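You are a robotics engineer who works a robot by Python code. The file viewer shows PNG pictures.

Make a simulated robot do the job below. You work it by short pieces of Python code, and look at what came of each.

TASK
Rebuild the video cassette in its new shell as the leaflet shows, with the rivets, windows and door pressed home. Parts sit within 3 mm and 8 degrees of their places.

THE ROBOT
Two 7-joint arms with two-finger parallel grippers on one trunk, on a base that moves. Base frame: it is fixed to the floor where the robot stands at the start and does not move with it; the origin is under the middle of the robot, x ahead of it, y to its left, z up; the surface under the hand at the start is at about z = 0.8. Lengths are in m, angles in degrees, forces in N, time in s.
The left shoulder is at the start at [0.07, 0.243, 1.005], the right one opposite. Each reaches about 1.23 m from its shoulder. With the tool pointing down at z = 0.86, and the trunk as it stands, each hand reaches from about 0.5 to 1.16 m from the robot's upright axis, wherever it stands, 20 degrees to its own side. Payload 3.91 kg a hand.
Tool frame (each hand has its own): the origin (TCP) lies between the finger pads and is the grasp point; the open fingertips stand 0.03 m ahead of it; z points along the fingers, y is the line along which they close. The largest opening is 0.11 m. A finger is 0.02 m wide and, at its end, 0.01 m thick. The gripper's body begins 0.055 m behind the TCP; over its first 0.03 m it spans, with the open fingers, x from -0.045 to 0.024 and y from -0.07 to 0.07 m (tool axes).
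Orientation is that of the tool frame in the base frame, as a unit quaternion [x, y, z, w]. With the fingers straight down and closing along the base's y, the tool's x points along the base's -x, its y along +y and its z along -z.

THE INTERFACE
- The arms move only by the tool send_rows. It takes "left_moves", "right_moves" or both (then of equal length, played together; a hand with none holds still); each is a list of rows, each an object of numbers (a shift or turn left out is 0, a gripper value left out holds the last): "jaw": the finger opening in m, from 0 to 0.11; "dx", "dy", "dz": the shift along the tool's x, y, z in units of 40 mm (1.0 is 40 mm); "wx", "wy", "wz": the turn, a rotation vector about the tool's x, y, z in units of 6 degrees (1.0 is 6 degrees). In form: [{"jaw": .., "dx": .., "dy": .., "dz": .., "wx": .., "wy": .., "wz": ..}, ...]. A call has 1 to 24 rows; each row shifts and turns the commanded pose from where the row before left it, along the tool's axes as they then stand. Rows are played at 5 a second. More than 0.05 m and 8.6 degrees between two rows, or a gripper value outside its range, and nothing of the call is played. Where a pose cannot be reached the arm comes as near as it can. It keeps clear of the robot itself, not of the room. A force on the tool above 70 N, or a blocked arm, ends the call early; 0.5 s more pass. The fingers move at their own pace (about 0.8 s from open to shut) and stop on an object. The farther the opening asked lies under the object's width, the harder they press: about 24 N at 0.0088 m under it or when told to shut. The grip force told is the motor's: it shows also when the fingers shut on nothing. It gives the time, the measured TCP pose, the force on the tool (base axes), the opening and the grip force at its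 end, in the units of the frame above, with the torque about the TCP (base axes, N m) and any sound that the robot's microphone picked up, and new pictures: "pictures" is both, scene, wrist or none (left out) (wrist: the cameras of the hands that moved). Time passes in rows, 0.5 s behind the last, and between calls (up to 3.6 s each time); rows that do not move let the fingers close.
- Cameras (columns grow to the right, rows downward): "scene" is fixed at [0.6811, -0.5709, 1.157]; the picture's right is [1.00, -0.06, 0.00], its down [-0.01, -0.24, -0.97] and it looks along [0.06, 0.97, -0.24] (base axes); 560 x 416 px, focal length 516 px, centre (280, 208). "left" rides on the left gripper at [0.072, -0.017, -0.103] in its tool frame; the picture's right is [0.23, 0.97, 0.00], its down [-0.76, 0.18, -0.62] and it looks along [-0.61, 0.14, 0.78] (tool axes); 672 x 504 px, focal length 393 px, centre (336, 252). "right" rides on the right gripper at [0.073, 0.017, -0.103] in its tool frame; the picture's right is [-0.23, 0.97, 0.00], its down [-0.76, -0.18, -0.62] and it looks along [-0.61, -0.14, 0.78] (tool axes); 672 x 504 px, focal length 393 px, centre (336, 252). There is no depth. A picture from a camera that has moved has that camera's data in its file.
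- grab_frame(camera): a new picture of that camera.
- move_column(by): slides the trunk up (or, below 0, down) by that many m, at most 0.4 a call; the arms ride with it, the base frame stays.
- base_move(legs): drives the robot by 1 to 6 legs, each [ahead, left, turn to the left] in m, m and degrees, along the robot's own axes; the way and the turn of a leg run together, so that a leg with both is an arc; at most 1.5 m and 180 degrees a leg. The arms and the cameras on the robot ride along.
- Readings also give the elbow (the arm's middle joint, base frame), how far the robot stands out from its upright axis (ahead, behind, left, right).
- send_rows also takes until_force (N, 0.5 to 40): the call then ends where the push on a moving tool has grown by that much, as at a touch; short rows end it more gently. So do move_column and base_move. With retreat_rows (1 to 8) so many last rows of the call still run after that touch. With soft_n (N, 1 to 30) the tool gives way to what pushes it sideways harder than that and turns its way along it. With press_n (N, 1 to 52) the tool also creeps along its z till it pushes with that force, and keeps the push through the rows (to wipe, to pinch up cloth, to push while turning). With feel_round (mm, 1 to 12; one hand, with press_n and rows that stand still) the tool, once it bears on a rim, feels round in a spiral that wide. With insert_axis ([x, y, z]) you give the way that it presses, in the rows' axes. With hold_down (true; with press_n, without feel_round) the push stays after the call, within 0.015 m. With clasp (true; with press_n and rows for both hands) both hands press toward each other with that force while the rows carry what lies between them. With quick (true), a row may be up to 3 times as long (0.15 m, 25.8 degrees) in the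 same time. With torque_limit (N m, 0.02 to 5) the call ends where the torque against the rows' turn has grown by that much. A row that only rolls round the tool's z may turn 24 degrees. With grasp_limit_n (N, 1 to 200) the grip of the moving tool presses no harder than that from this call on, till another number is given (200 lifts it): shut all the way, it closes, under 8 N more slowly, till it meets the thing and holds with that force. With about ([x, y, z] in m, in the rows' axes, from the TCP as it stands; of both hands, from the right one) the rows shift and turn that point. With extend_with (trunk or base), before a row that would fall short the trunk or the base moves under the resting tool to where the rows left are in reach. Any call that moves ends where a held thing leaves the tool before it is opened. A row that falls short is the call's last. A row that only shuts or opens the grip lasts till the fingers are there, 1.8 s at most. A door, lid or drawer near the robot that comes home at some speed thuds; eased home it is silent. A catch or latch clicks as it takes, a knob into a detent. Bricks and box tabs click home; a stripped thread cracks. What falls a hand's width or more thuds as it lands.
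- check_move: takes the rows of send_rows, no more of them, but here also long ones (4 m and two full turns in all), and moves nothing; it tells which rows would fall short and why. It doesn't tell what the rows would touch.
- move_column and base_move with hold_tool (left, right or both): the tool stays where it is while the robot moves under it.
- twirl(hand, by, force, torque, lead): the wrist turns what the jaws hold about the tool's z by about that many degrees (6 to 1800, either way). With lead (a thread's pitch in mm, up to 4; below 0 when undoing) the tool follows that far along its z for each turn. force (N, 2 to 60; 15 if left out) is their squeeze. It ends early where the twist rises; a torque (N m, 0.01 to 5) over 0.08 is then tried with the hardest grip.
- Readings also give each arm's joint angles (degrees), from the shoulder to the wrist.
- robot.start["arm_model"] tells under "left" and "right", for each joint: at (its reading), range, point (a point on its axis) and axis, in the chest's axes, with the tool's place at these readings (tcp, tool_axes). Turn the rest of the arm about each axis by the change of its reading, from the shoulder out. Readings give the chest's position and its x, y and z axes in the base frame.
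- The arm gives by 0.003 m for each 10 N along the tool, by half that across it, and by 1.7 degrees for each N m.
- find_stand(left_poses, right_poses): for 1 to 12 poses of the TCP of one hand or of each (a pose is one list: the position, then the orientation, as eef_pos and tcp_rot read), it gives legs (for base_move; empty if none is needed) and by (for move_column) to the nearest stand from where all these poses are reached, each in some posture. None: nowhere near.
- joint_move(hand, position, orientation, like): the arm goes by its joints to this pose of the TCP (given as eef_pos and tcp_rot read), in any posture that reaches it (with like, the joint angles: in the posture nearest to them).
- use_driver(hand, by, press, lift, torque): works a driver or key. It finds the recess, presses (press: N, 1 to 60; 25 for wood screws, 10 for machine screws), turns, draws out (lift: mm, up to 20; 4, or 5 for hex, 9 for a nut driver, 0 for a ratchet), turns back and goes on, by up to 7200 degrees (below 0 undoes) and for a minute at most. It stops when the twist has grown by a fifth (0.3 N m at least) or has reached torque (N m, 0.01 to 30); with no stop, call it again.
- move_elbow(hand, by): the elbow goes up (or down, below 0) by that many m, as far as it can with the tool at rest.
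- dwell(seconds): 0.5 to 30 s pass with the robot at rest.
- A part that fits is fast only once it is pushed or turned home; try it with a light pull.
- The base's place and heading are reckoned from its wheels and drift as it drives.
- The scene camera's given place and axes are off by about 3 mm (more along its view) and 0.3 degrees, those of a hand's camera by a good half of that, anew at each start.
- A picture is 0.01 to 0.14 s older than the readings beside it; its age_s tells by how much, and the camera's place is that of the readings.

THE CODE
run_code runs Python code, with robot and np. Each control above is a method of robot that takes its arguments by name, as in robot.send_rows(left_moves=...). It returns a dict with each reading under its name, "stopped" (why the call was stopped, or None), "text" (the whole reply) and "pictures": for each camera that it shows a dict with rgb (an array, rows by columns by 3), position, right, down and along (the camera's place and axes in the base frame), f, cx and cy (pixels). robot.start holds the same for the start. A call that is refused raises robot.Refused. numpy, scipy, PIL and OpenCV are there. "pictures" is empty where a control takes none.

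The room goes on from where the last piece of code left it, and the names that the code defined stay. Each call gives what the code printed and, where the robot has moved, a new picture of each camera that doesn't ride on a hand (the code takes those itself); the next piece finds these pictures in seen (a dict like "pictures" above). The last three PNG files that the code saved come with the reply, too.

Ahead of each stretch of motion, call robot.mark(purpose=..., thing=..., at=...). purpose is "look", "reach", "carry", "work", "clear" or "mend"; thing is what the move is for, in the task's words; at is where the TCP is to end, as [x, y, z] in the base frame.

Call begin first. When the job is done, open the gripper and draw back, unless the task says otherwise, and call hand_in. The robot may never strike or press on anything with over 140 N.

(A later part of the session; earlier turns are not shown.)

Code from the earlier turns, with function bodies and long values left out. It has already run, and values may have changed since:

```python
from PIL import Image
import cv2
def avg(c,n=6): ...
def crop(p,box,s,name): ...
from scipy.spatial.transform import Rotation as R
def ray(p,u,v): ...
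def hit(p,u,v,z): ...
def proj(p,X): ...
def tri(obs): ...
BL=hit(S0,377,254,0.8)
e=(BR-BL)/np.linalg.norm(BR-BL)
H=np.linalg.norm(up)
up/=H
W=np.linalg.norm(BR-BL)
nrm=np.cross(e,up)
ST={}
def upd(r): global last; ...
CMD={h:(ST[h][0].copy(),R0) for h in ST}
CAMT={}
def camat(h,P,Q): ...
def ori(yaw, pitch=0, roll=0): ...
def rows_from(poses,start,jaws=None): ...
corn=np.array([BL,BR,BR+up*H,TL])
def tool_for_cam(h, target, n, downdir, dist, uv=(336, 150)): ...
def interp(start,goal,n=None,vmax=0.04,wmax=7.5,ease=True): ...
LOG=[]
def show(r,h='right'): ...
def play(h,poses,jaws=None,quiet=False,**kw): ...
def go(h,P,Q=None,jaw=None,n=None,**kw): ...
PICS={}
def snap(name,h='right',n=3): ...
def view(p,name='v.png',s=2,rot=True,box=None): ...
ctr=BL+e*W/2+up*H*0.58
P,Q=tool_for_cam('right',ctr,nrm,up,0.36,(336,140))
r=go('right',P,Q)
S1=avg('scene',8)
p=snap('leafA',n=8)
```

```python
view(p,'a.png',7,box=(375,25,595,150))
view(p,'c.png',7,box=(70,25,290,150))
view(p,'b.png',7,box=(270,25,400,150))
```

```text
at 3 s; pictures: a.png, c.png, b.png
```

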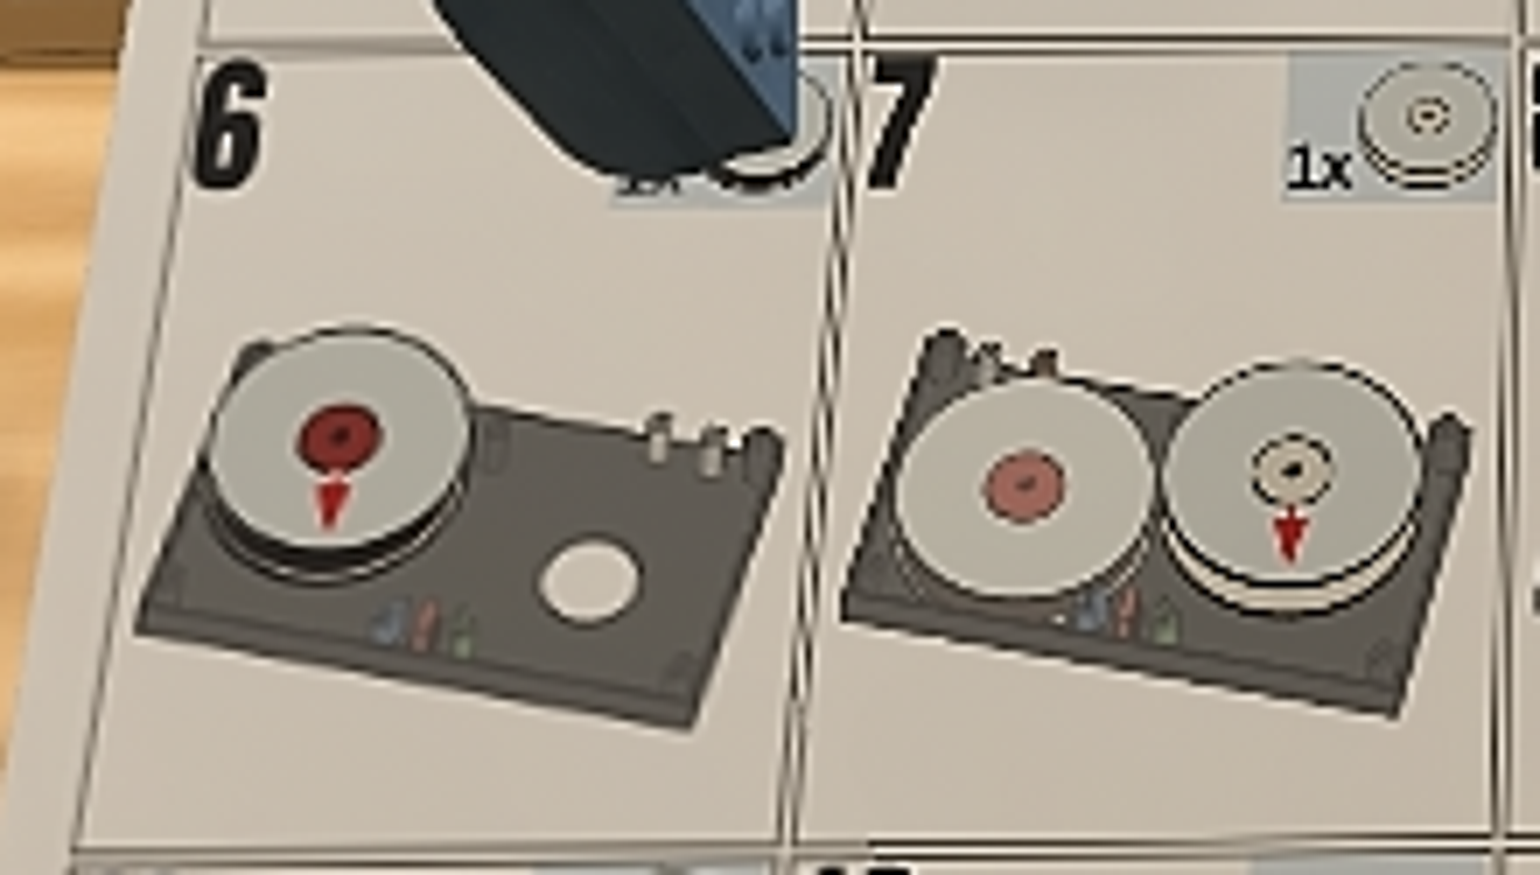

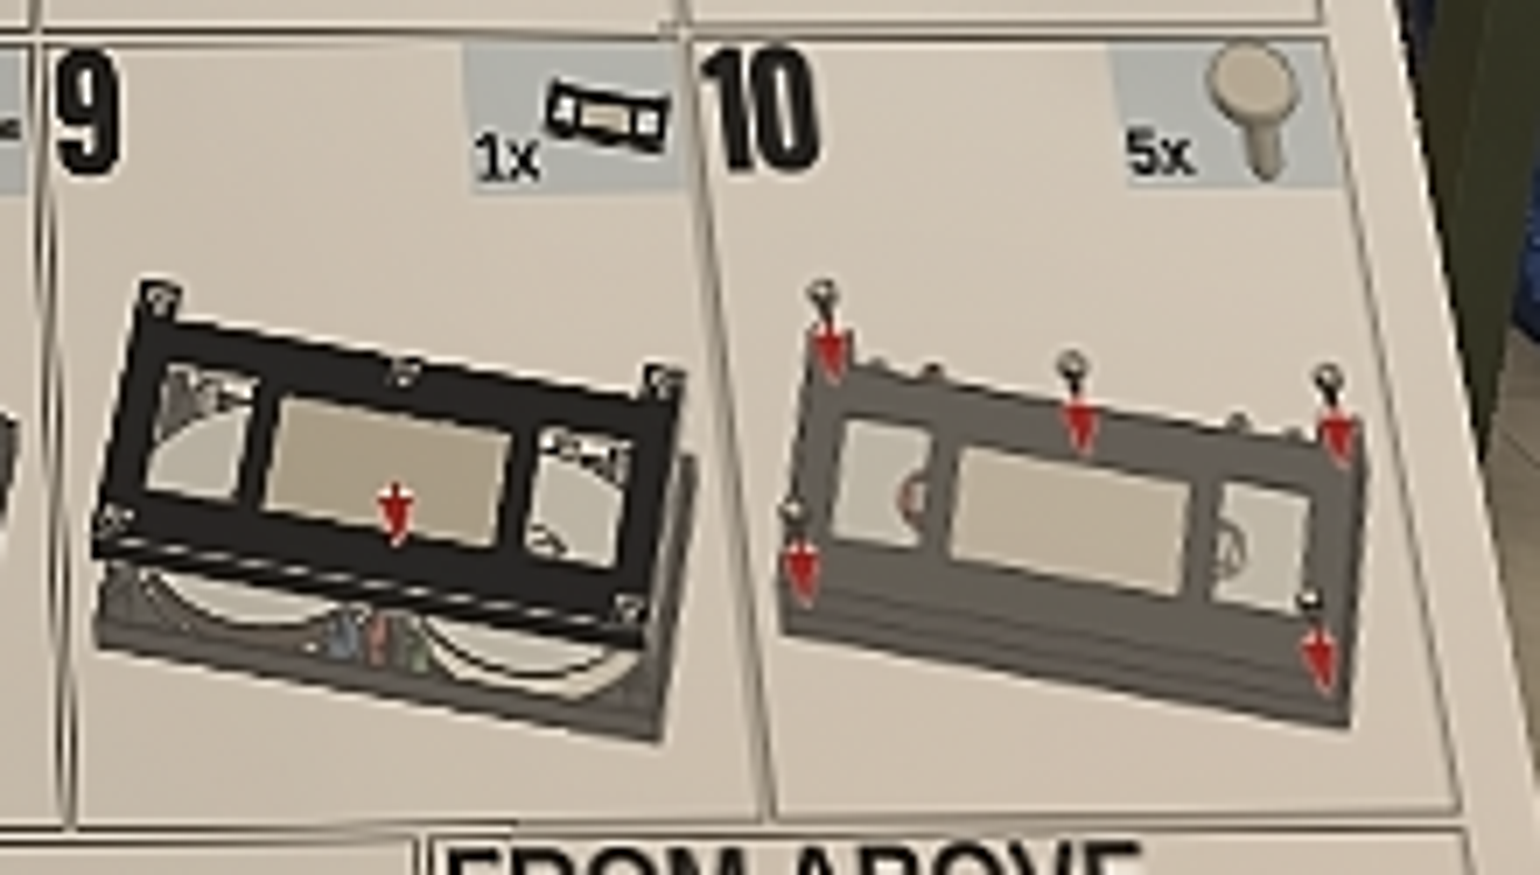

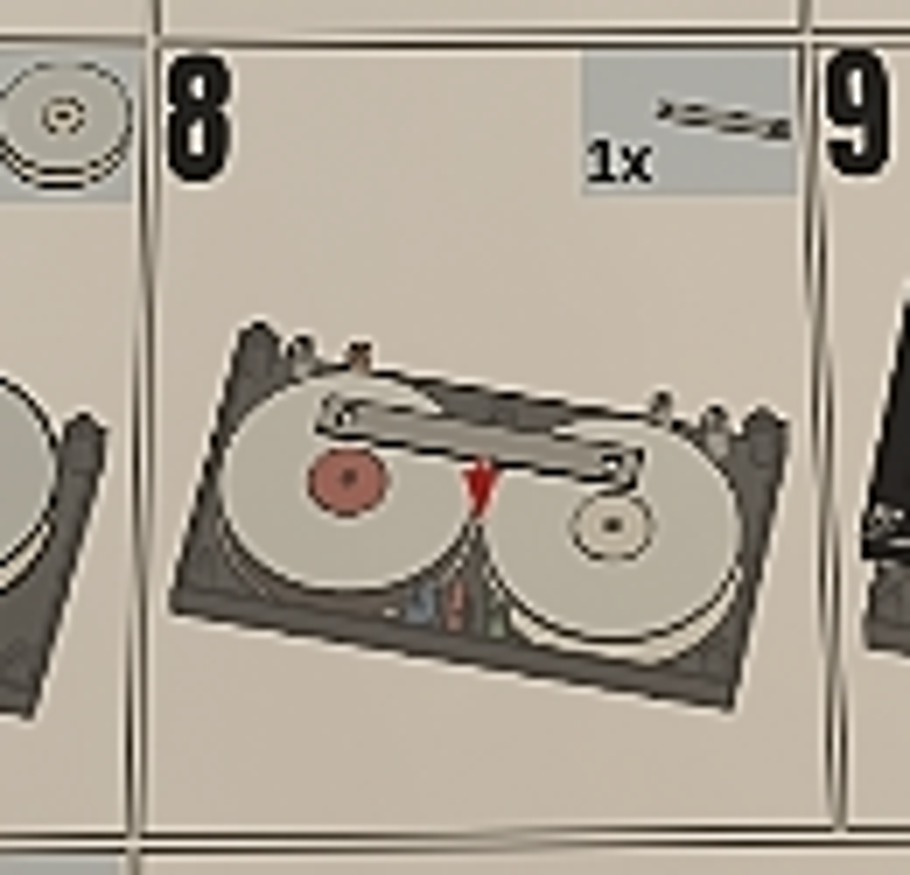

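```python
ctr=BL+e*W*0.60+up*H*0.745
P,Q=tool_for_cam('right',ctr,nrm,up,0.205,(336,105))
tips=[P+Q.apply([sx,sy,0.03]) for sx in (-.01,.01) for sy in (-.065,.065)]
print(P,[round(float((t-BL)@nrm),3) for t in tips])
body=[P+Q.apply([sx,sy,-0.055]) for sx in (-.045,.024) for sy in (-.07,.07)]
print([round(float((t-BL)@nrm),3) for t in body])
print(robot.check_move(right_moves=rows_from(interp(CMD['right'],(P,Q)),CMD['right']))['text'])
robot.mark(purpose='look',thing='leaflet',at=P.tolist())
r=go('right',P,Q)
p=snap('leafB',n=8); view(p,'a.png',2.4,box=(0,0,672,340))
```

```text
[1.0577 0.206  1.075 ] [0.05, 0.058, 0.056, 0.064]
[0.12, 0.129, 0.141, 0.15]
every row is in reach
t 4.8 stopped None pos [1.0582, 0.2055, 1.0749] rot [-0.213, 0.907, -0.004, 0.364] F [-0.4, -0.4, 0.4] T [0.0, -0.02, 0.03] w 0.1094 gf 0.1
    ["right joints allow a turn about the tool's z of: [340.0, -20.0]"]
at 5 s; pictures: scene, a.png
```

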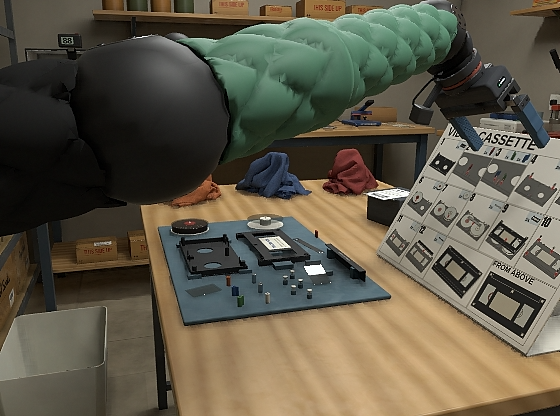

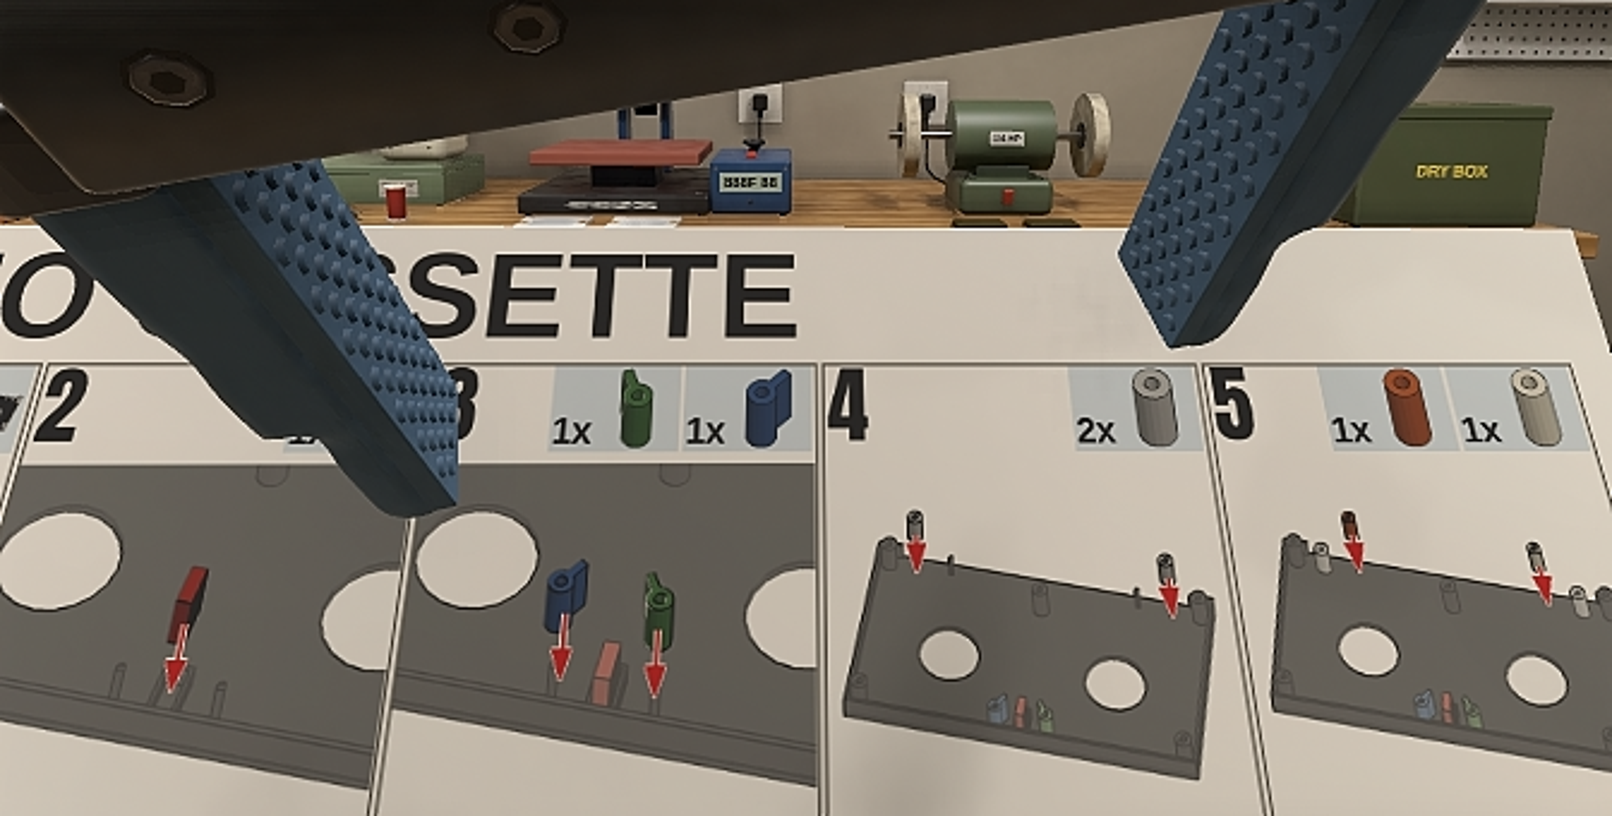

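```python
def rect_plane(p,O,ex,ey,xr,yr,ppm):
    xs=np.arange(xr[0],xr[1],1/ppm); ys=np.arange(yr[1],yr[0],-1/ppm)
    X,Y=np.meshgrid(xs,ys); Pw=O+X[...,None]*ex+Y[...,None]*ey
    uv=proj(p,Pw.reshape(-1,3)).reshape(X.shape+(2,)).astype(np.float32)-0.5
    return cv2.remap(p['rgb'],uv[...,0],uv[...,1],cv2.INTER_CUBIC)
im=rect_plane(PICS['leafB'],BL,e,up,(0.085,0.265),(0.175,0.275),9000); Image.fromarray(im).save('a.png'); print(im.shape)
im=rect_plane(PICS['leafB'],BL,e,up,(0.19,0.24),(0.195,0.235),28000); Image.fromarray(im).save('b.png'); print(im.shape)
im=rect_plane(PICS['leafB'],BL,e,up,(0.255,0.43),(0.175,0.275),9000); Image.fromarray(im).save('c.png'); print(im.shape)
```

```text
(901, 1620, 3)
(1120, 1400, 3)
(901, 1575, 3)
at 5 s; pictures: a.png, b.png, c.png
```

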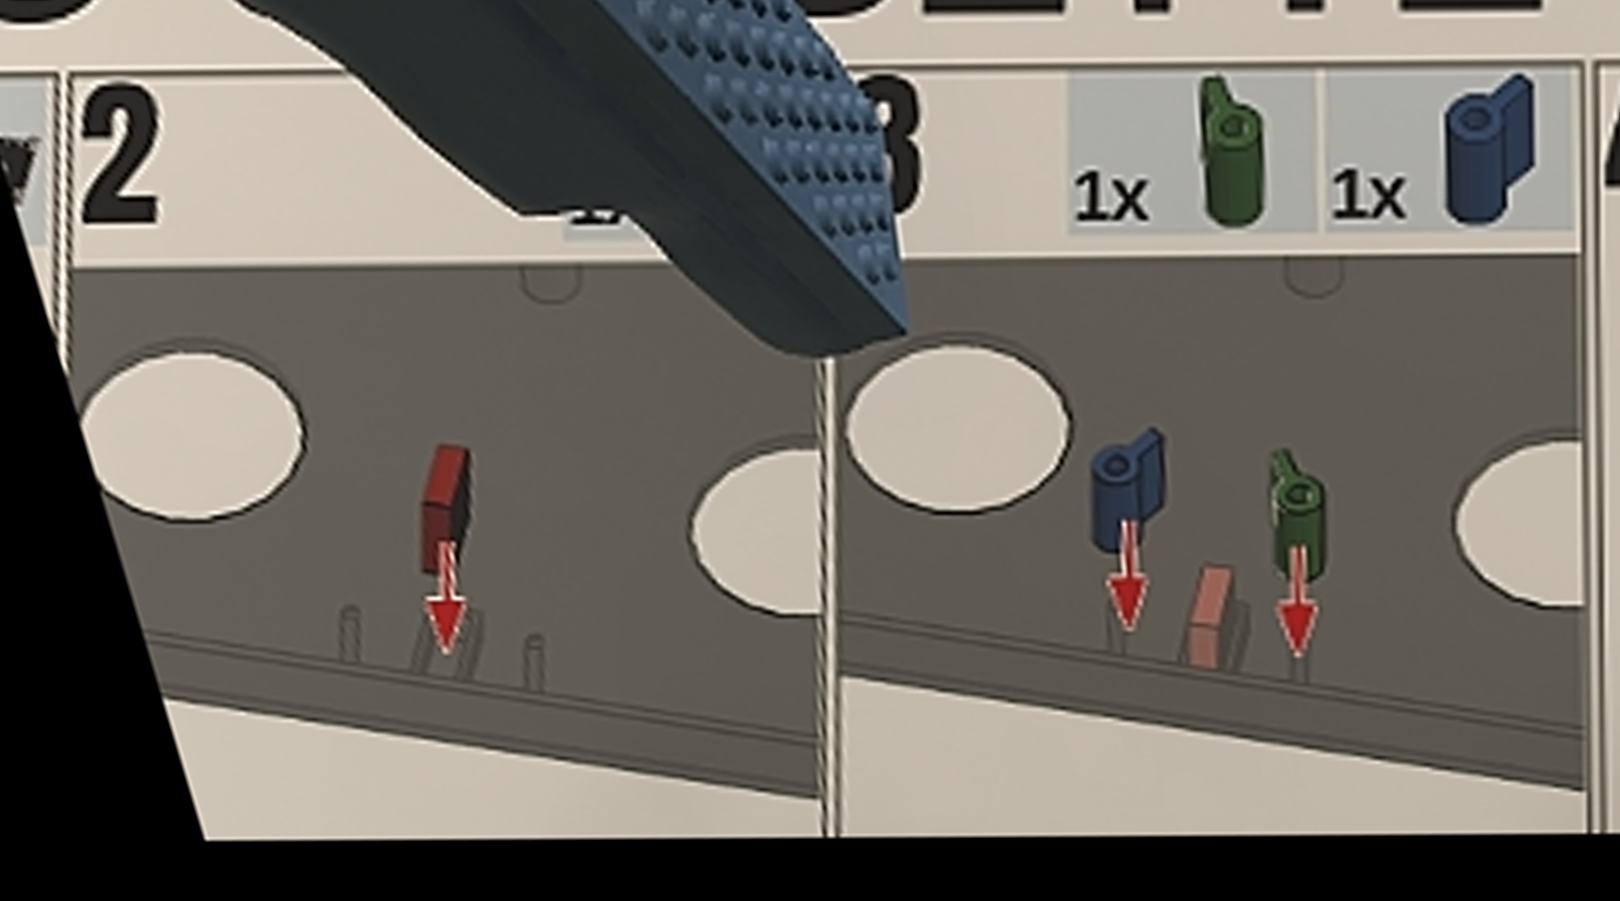

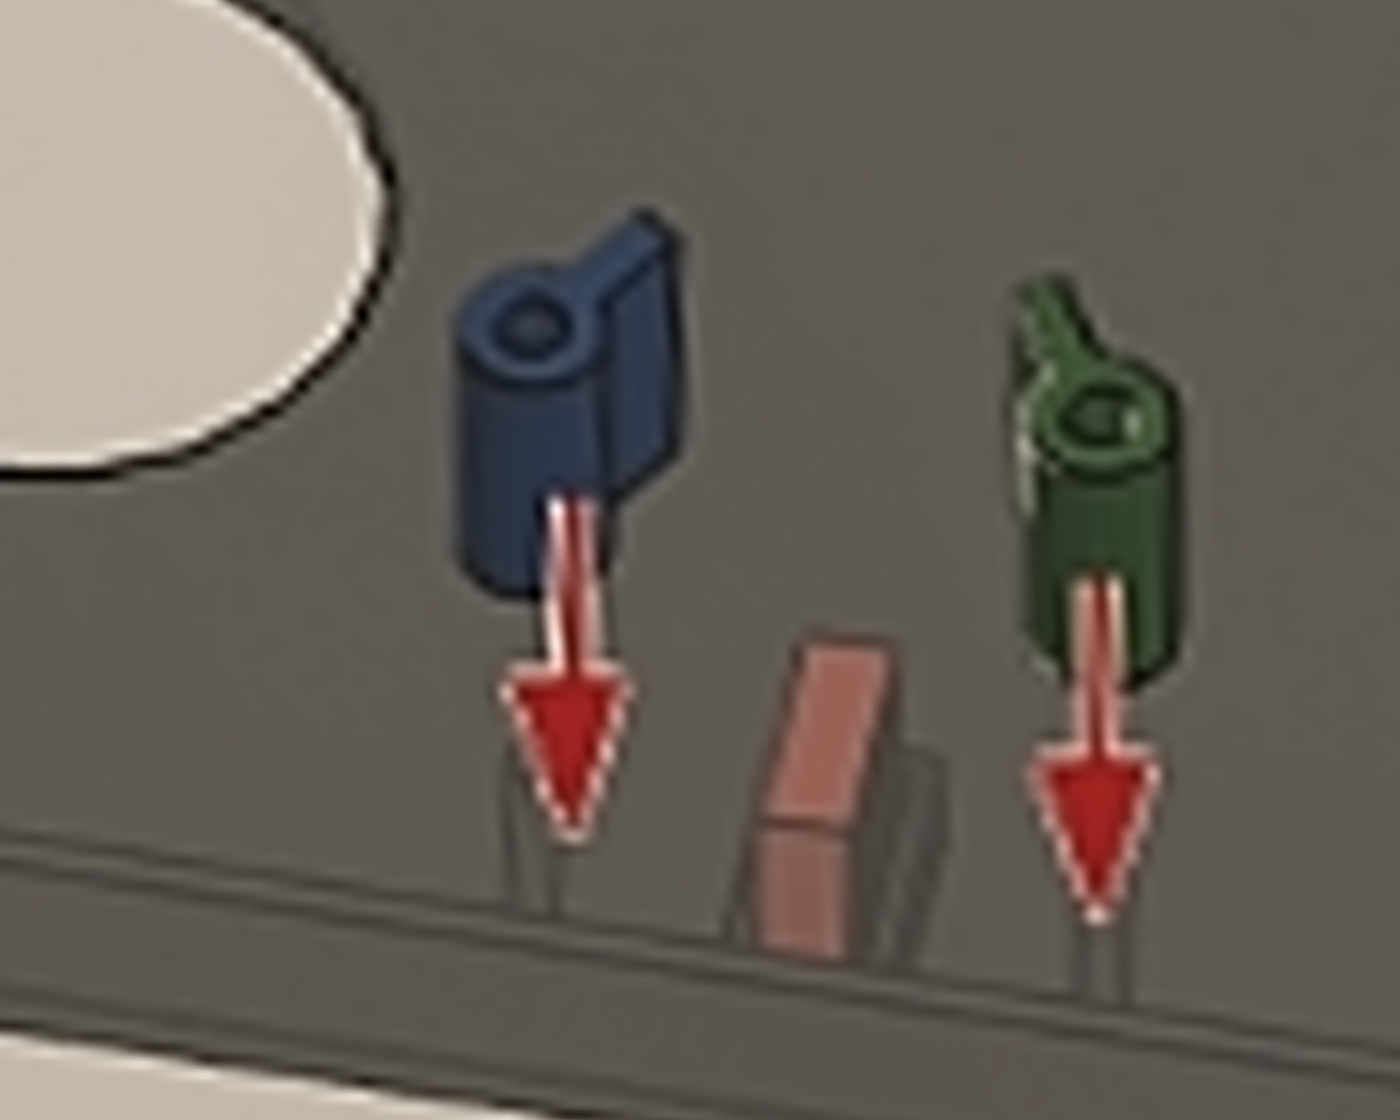

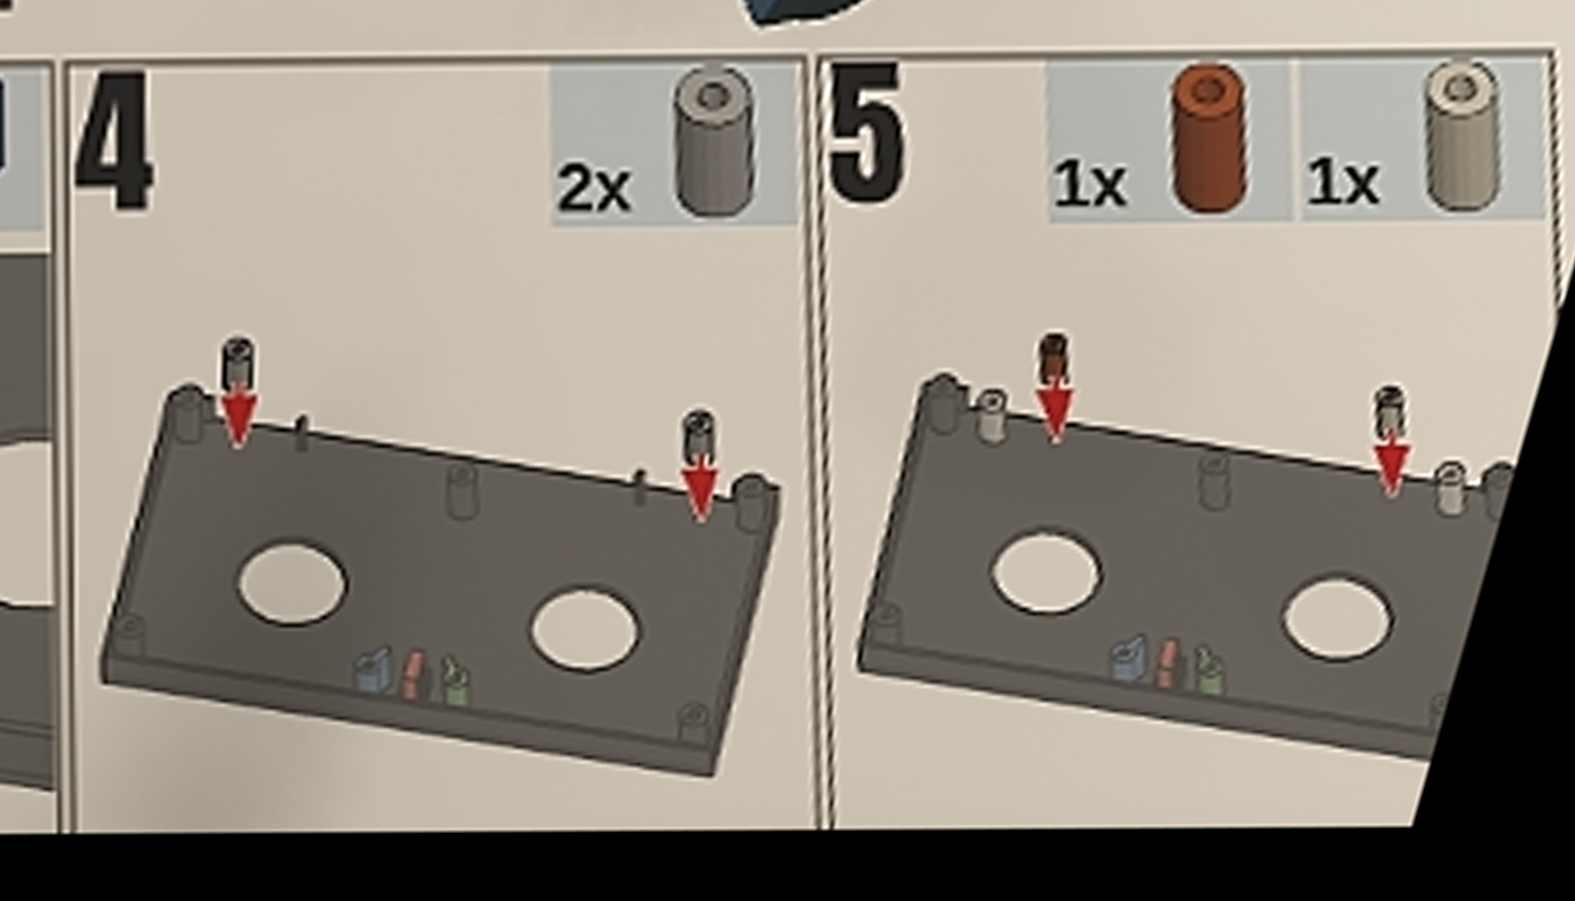

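```python
ctr=BL+e*W*0.30+up*H*0.19
n2=np.array([-0.70,-0.165,0.69]); n2/=np.linalg.norm(n2)
P,Q=tool_for_cam('right',ctr,n2,up,0.25,(336,115))
tips=[P+Q.apply([sx,sy,0.03]) for sx in (-.01,.01) for sy in (-.065,.065)]
print(P,Q.as_matrix().round(2).tolist(),[round(float((t-BL)@nrm),3) for t in tips])
print(proj(camat('right',P,Q),[BL,BL+e*W*0.65,BL+up*H*0.36,BL+up*H*0.36+e*W*0.65]))
print(robot.check_move(right_moves=rows_from(interp(CMD['right'],(P,Q)),CMD['right']))['text'])
robot.mark(purpose='look',thing='leaflet',at=P.tolist())
r=go('right',P,Q)
p=snap('leafC',n=8); view(p,'a.png',2.4,box=(0,0,672,340))
```

```text
[0.9358 0.3098 0.9667] [[-0.79, -0.42, 0.44], [-0.42, 0.9, 0.1], [-0.44, -0.11, -0.89]] [0.078, 0.094, 0.089, 0.105]
[[554.9199  13.853 ]
 [ 81.0801  14.2593]
 [547.3721 202.2113]
 [ 89.8397 202.2639]]
every row is in reach
t 6.6 stopped None pos [0.9345, 0.3103, 0.9674] rot [-0.222, 0.947, -0.004, 0.233] F [0.1, -0.6, -0.9] T [0.04, 0.01, 0.02] w 0.1094 gf 0.0
    ["right joints allow a turn about the tool's z of: [330.0, -30.0]"]
at 7 s; pictures: scene, a.png
```

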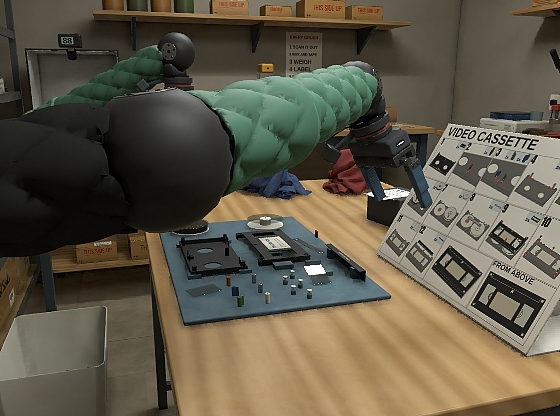

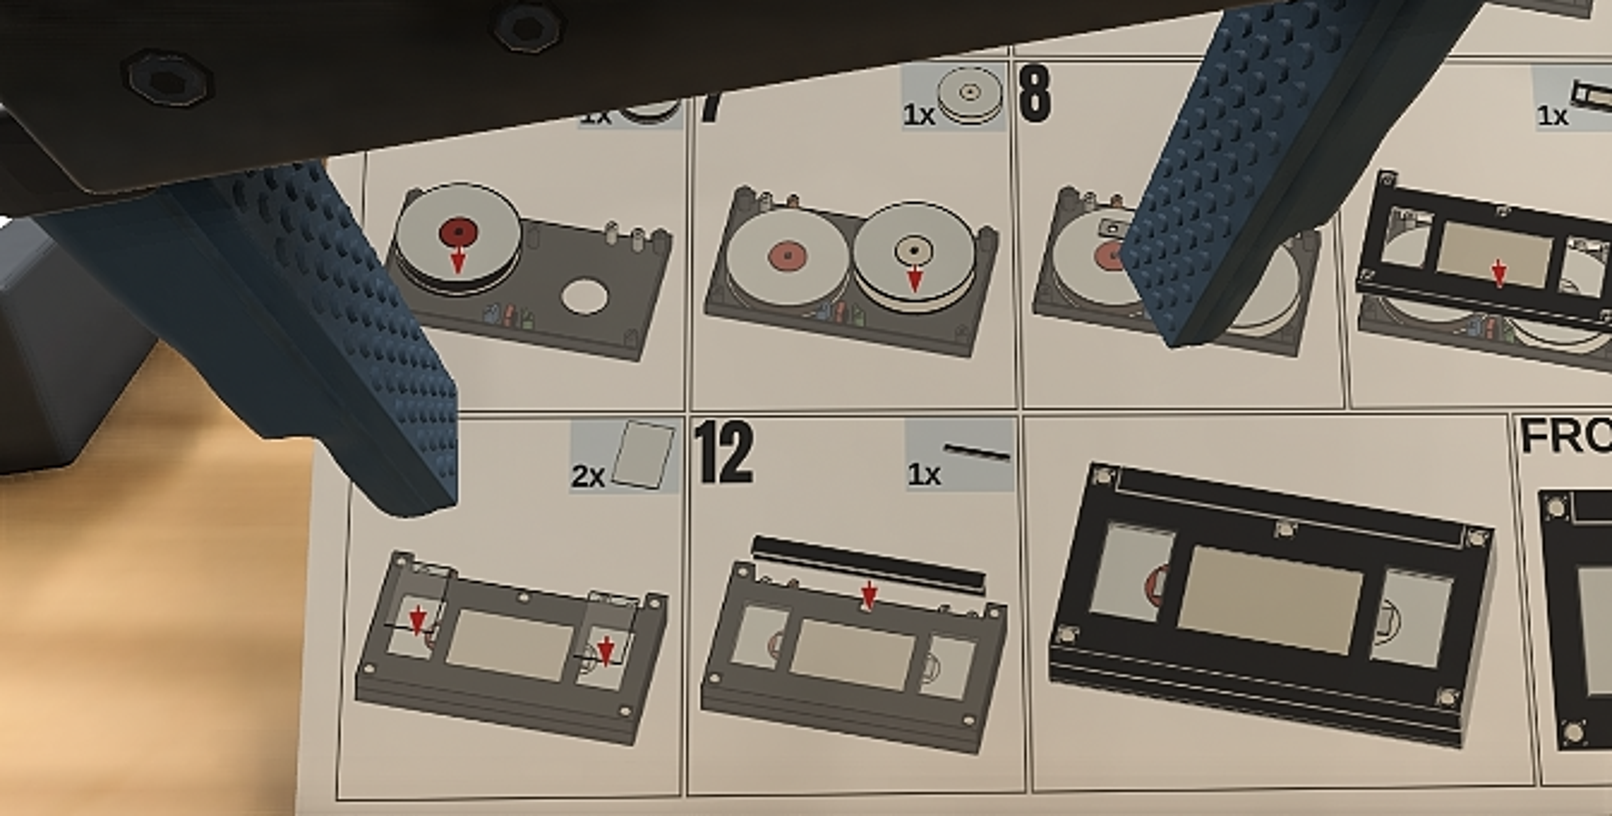

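```python
im=rect_plane(PICS['leafC'],BL,e,up,(0.0,0.18),(0.005,0.10),9000); Image.fromarray(im).save('a.png'); print(im.shape)
im=rect_plane(PICS['leafC'],BL,e,up,(0.175,0.33),(0.005,0.10),9000); Image.fromarray(im).save('b.png'); print(im.shape)
im=rect_plane(PICS['S1'],BL,e,up,(0.28,0.43),(0.0,0.11),7000); Image.fromarray(im).save('c.png'); print(im.shape)
```

```text
(855, 1620, 3)
(855, 1396, 3)
(770, 1050, 3)
at 7 s; pictures: a.png, b.png, c.png
```

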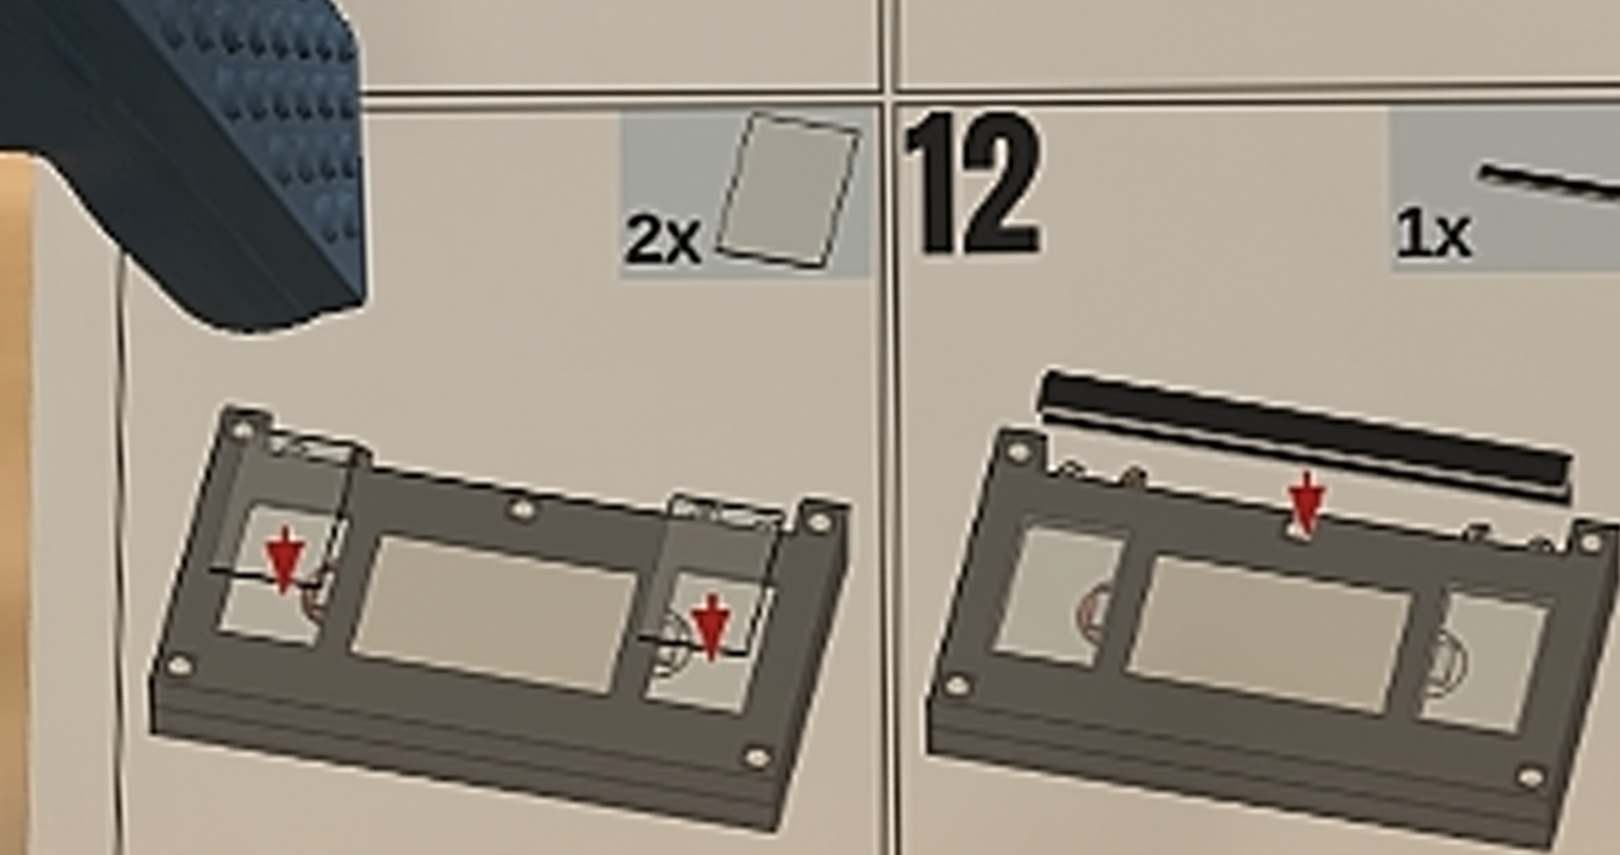

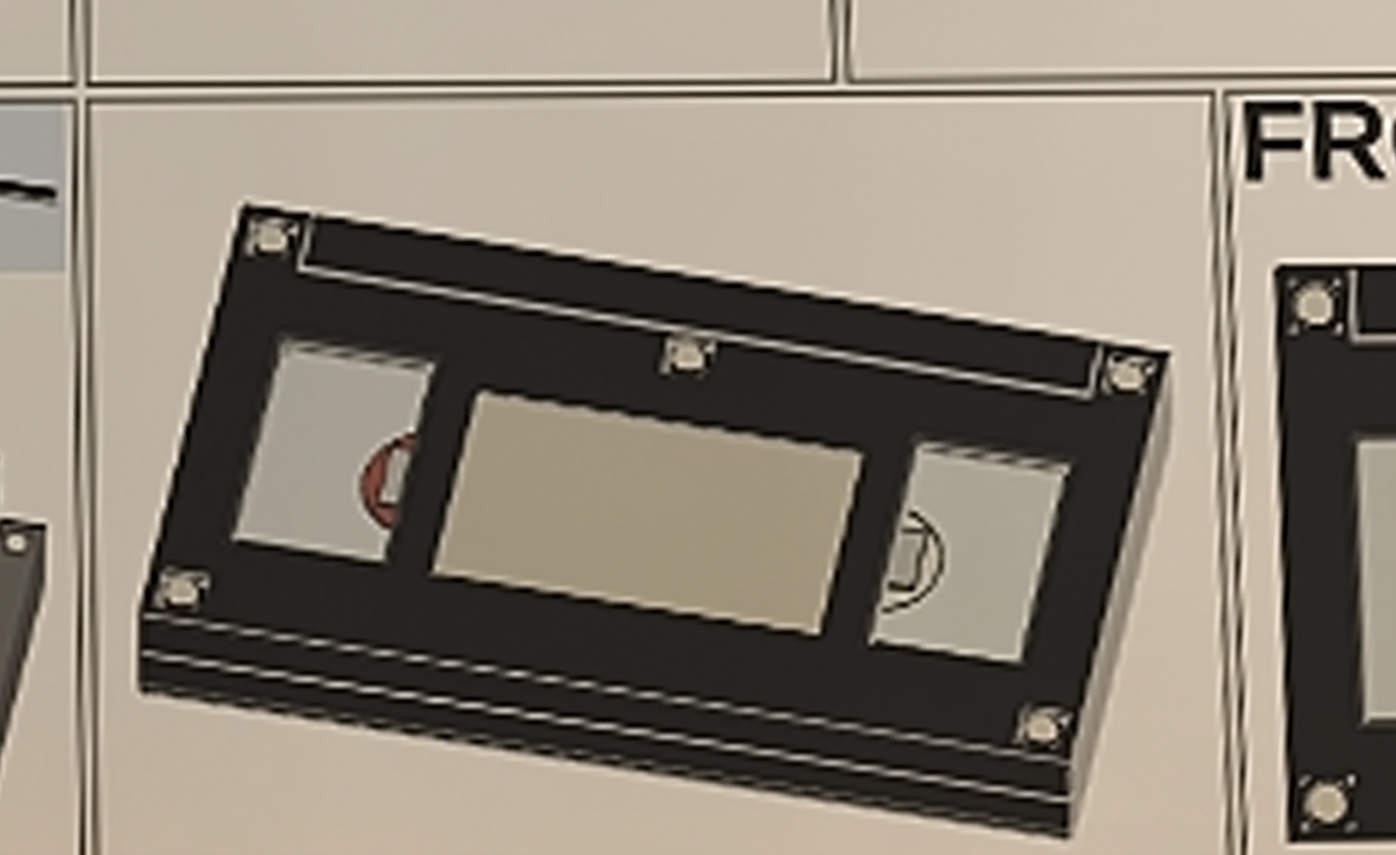

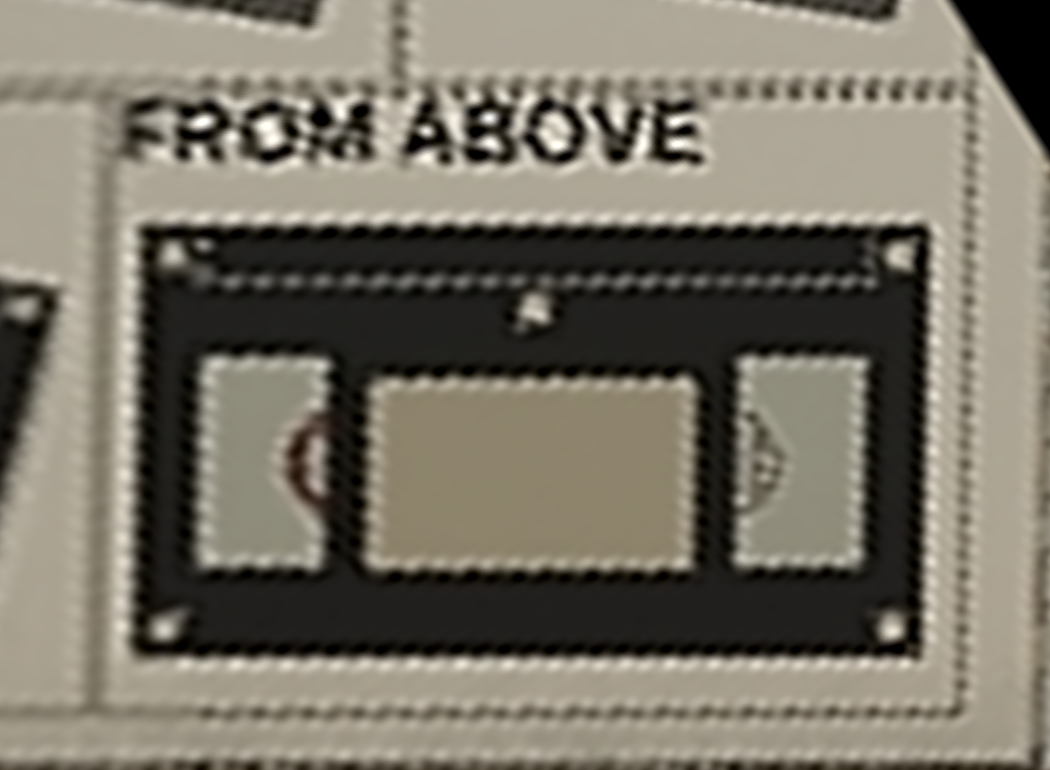

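```python
red0=hit(S1,316.5,237.5,0.805); print(red0)
Q=ori(-95); P=np.array([red0[0]-0.005,red0[1]-0.005,0.945])
c=camat('right',P,Q); print(proj(c,[red0]))
poses=interp(CMD['right'],(P,Q)); print(len(poses))
print(robot.check_move(right_moves=rows_from(poses,CMD['right']))['text'])
robot.mark(purpose='reach',thing='red lever',at=[float(red0[0]),float(red0[1]),0.845])
r=go('right',P,Q,jaw=0.03)
print(r['right_joint angles'])
p=snap('red1',n=4); view(p,'a.png',2.4,box=(0,0,672,340))
```

```text
[0.8314 0.5517 0.805 ]
[[341.2121  85.3837]]
22
right hand would fall short: row 10, 11, 12, 13, 14, 15, 16, 17, 19 (row 10: joint 2 at its end (1 is at the shoulder); short by 0.012 m and 6.0 degrees; no clear posture reaches the last pose from here; it does with the base 0.141 m ahead and 0.141 to the left; with extend_with the robot looks for a place from which the rows are in reach)
t 9.1 stopped None pos [0.8926, 0.4014, 0.9591] rot [0.197, 0.967, 0.0, 0.158] F [0.7, 0.3, -1.0] T [0.03, 0.01, 0.03] w 0.0303 gf 0.1
    ['right hand out of reach, approached as far as the arm can: row 10 (row 10: joint 2 at its end (1 is at the shoulder); short by 0.012 m and 5.0 degrees)', "right joints allow a turn about the tool's z of: [270.0, -70.0]"]
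[100.5, -21.4, -89.0, 39.0, -99.2, 89.5, -96.8]
at 9 s; pictures: scene, a.png
```

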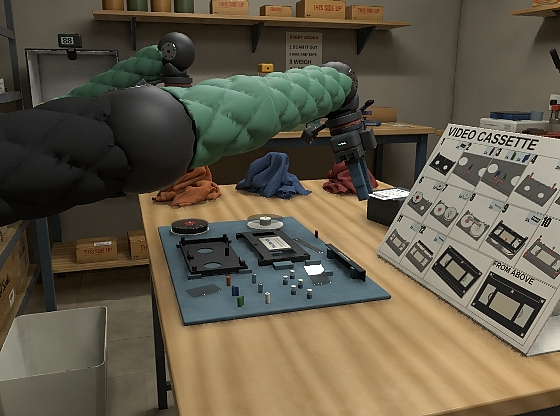

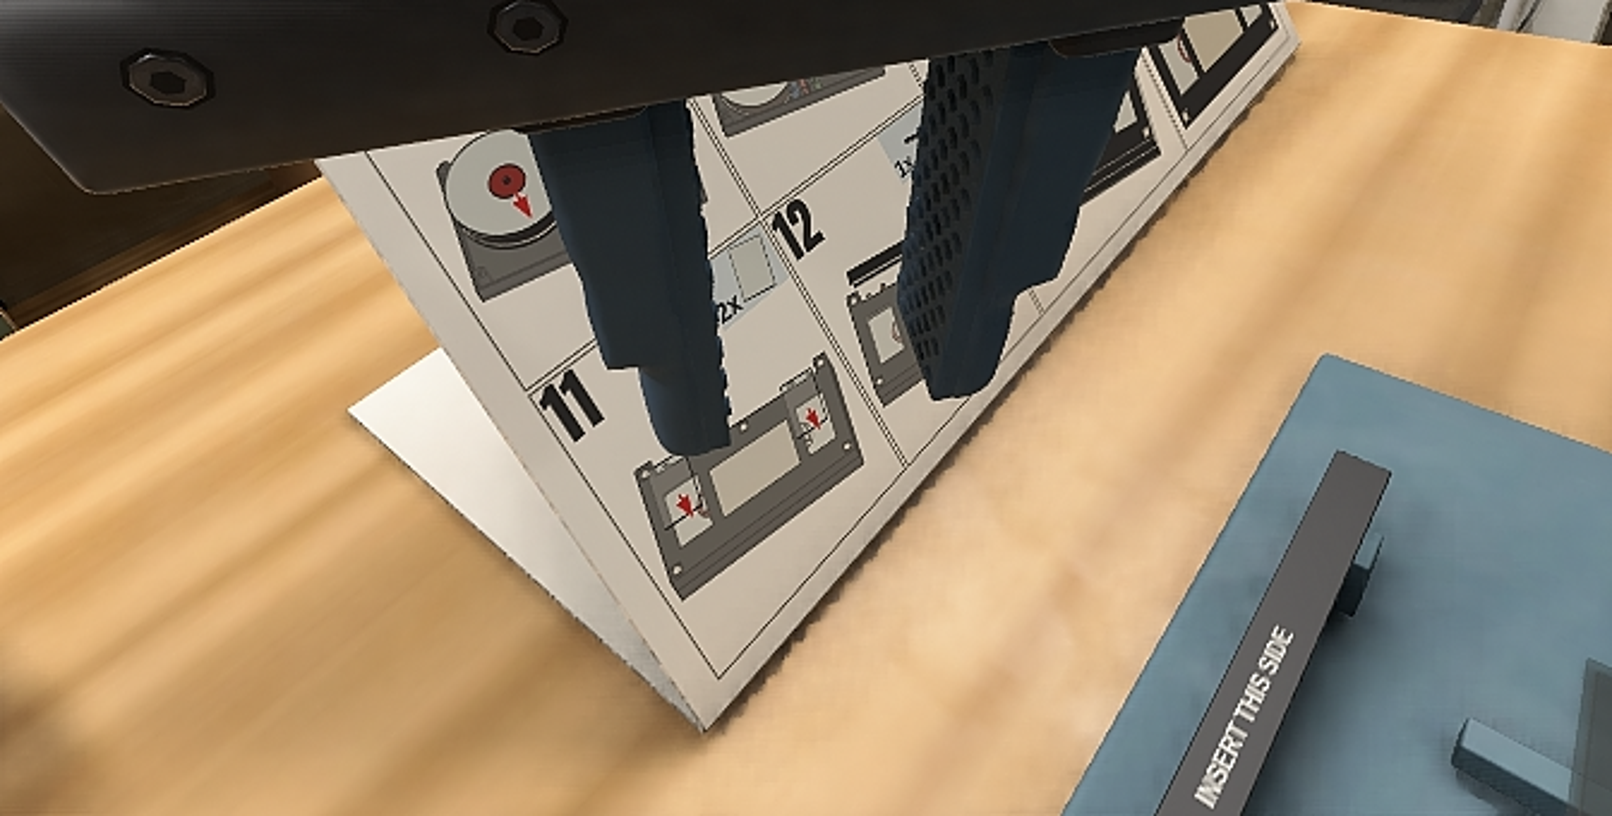

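```python
AM=robot.start['arm_model']
def fk(h,q):
    m=AM[h]; T=np.eye(4); el=None
    for i in range(7):
        a=np.array(m['axis'][i]); a=a/np.linalg.norm(a); pt=np.array(m['point'][i])
        Rm=R.from_rotvec(a*np.radians(q[i]-m['at'][i])).as_matrix()
        Ti=np.eye(4);Ti[:3,:3]=Rm;Ti[:3,3]=pt-Rm@pt; T=T@Ti
        if i==3: el=T[:3,:3]@pt+T[:3,3]
    return T[:3,:3]@np.array(m['tcp'])+T[:3,3], T[:3,:3]@np.array(m['tool_axes']).T, el
from scipy.optimize import least_squares
def ik(h,P,Q,base,q0,elz=0.03):
    Rb=R.from_euler('z',base[2],degrees=True); Pc=Rb.inv().apply(np.array(P)-[base[0],base[1],0])-[0.008,0.004,1.004]; Qc=Rb.inv()*Q
    def f(q):
        p,Rm,el=fk(h,q); return np.r_[(p-Pc)*1000,np.degrees((Qc.inv()*R.from_matrix(Rm)).as_rotvec())*3,(el[2]-elz)*10]
    s=least_squares(f,q0); return s.x
tg={'red':((0.831,0.552,0.84),-95),'reel':((0.53,0.60,0.84),13),'reel2':((0.714,0.63,0.84),13),'slot':((0.555,0.43,0.84),13),'win':((0.61,0.25,0.84),13),'door':((0.86,0.35,0.84),-77),'riv':((0.77,0.22,0.84),13)}
for base in [(0,0,20),(0,0,28),(0,0,35),(0.0,0.12,25)]:
    print(base)
    for k,(P,y) in tg.items(): print('  ',k,ik('right',P,ori(y),base,[94,10,-80,80,-90,95,-90]).round(0))
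print('table edge',hit(S1,180,412,0.8),hit(S1,138,190,0.8))
for z in [0.3,0.4]: print('bin',[hit(S1,u,v,z).round(2) for u,v in [(105,308),(14,315),(103,392)]])
print(robot.find_stand(right_poses=[list(P)+ori(y).as_quat().tolist() for P,y in tg.values()]))
```

```text
(0, 0, 20)
   red [ 93. -12. -97.  33. -82.  89. -20.]
   reel [ 93. -11. -92.  71. -86.  89. -91.]
   reel2 [  93.  -18.  -95.   38.  -83.   89. -117.]
   slot [ 93.   8. -91.  96. -87.  89. -85.]
   win [ 93.  28. -91. 112. -87.  89. -90.]
   door [ 93.  15. -93.  69. -86.  89. -29.]
   riv [  93.   31.  -93.   96.  -87.   89. -108.]
(0, 0, 28)
   red [ 93.   2. -95.  47. -84.  89. -12.]
   reel [ 93.  -1. -92.  77. -86.  89. -87.]
   reel2 [  93.   -5.  -94.   50.  -85.   89. -111.]
   slot [ 93.  18. -91. 101. -87.  89. -82.]
   win [ 94.  38. -92. 116. -87.  89. -87.]
   door [ 93.  26. -93.  76. -86.  89. -26.]
   riv [  94.   42.  -93.  101.  -87.   89. -106.]
(0, 0, 35)
   red [ 93.  14. -94.  56. -85.  89.  -8.]
   reel [ 93.   8. -92.  83. -87.  89. -83.]
   reel2 [  93.    6.  -94.   59.  -86.   89. -106.]
   slot [ 93.  26. -92. 106. -87.  89. -79.]
   win [ 94.  47. -93. 121. -87.  89. -85.]
   door [ 94.  36. -94.  82. -87.  89. -23.]
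   riv [  95.   52.  -94.  106.  -87.   89. -104.]
(0.0, 0.12, 25)
   red [ 93.  14. -93.  66. -86.  89.  -7.]
   reel [ 93.   8. -91.  94. -87.  89. -82.]
   reel2 [  93.    7.  -93.   71.  -86.   89. -104.]
   slot [ 93.  26. -91. 113. -87.  89. -81.]
   win [ 94.  48. -92. 125. -87.  89. -91.]
   door [ 94.  35. -93.  86. -87.  89. -27.]
   riv [  95.   50.  -94.  108.  -87.   89. -110.]
table edge [ 0.6002 -0.067   0.8   ] [0.3098 1.1285 0.8   ]
bin [array([0.12, 1.3 , 0.3 ]), array([-0.21,  1.26,  0.3 ]), array([0.26, 0.74, 0.3 ])]
bin [array([0.18, 1.08, 0.4 ]), array([-0.1 ,  1.05,  0.4 ]), array([0.31, 0.59, 0.4 ])]
{'stopped': None, 'text': 'legs: [[0.15, 0.225, 0.0]]\nby: 0.0', 'legs': [[0.15, 0.225, 0.0]], 'by': 0.0, 'pictures': {}}
at 9 s; pictures: scene
```

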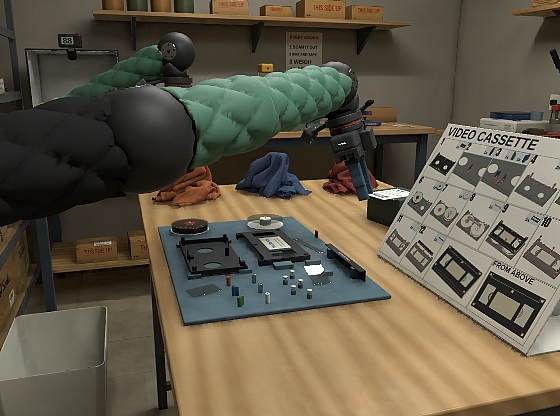

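```python
def ok(h,poses,jaws=None):
    t=robot.check_move(**{h+'_moves':rows_from(poses,CMD[h],jaws)})['text']
    if 'every row is in reach' not in t: raise RuntimeError(t)
def go(h,P,Q=None,jaw=None,n=None,**kw):
    if Q is None: Q=CMD[h][1]
    poses=interp(CMD[h],(np.array(P,float),Q),n); ok(h,poses)
    return play(h,poses,[jaw]*len(poses),**kw)
robot.mark(purpose='reach',thing='red lever',at=[float(red0[0]),float(red0[1]),0.845])
r=robot.base_move(legs=[[0,0,25]],hold_tool='right'); upd(r); print(r['text'])
CMD['right']=(ST['right'][0].copy(),ST['right'][1]); CMD['left']=(ST['left'][0].copy(),ST['left'][1])
p=snap('red1b',n=4)
```

```text
time: 13.2
left_eef_pos: [0.1662, 0.8493, 1.0204]
left_tcp_rot: [-0.214, 0.977, -0.001, 0.0]
left_ft_force: [-0.7, -0.2, -0.3]
left_wrist_torque: [-0.02, 0.03, 0.0]
left_grip_width: 0.1098
left_gripper_force: 0.1
left_joint angles: [-58.0, 84.5, 85.1, 110.1, 96.6, -115.9, 16.1]
left_elbow: [-0.2778, 0.7368, 0.9912]
right_eef_pos: [0.892, 0.3993, 0.9588]
right_tcp_rot: [0.198, 0.967, -0.001, 0.161]
right_ft_force: [0.5, -0.5, 0.2]
right_wrist_torque: [-0.01, -0.03, 0.01]
right_grip_width: 0.0303
right_gripper_force: 0.2
right_joint angles: [100.8, 16.1, -92.1, 68.9, -99.4, 93.7, -80.2]
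right_elbow: [0.685, -0.0757, 1.1032]
trunk travel left (down, up): [-0.449, 0.491]
robot x, y, heading: [-0.0032, 0.0043, 24.8]
stands out: [1.02, 0.27, 0.862, 0.437]
chest position: [0.0068, 0.008, 1.0042]
chest axes: [[0.9076, 0.4197, -0.0084], [-0.4197, 0.9076, -0.0044], [0.0057, 0.0075, 1.0]]
at 13 s; pictures: scene
```

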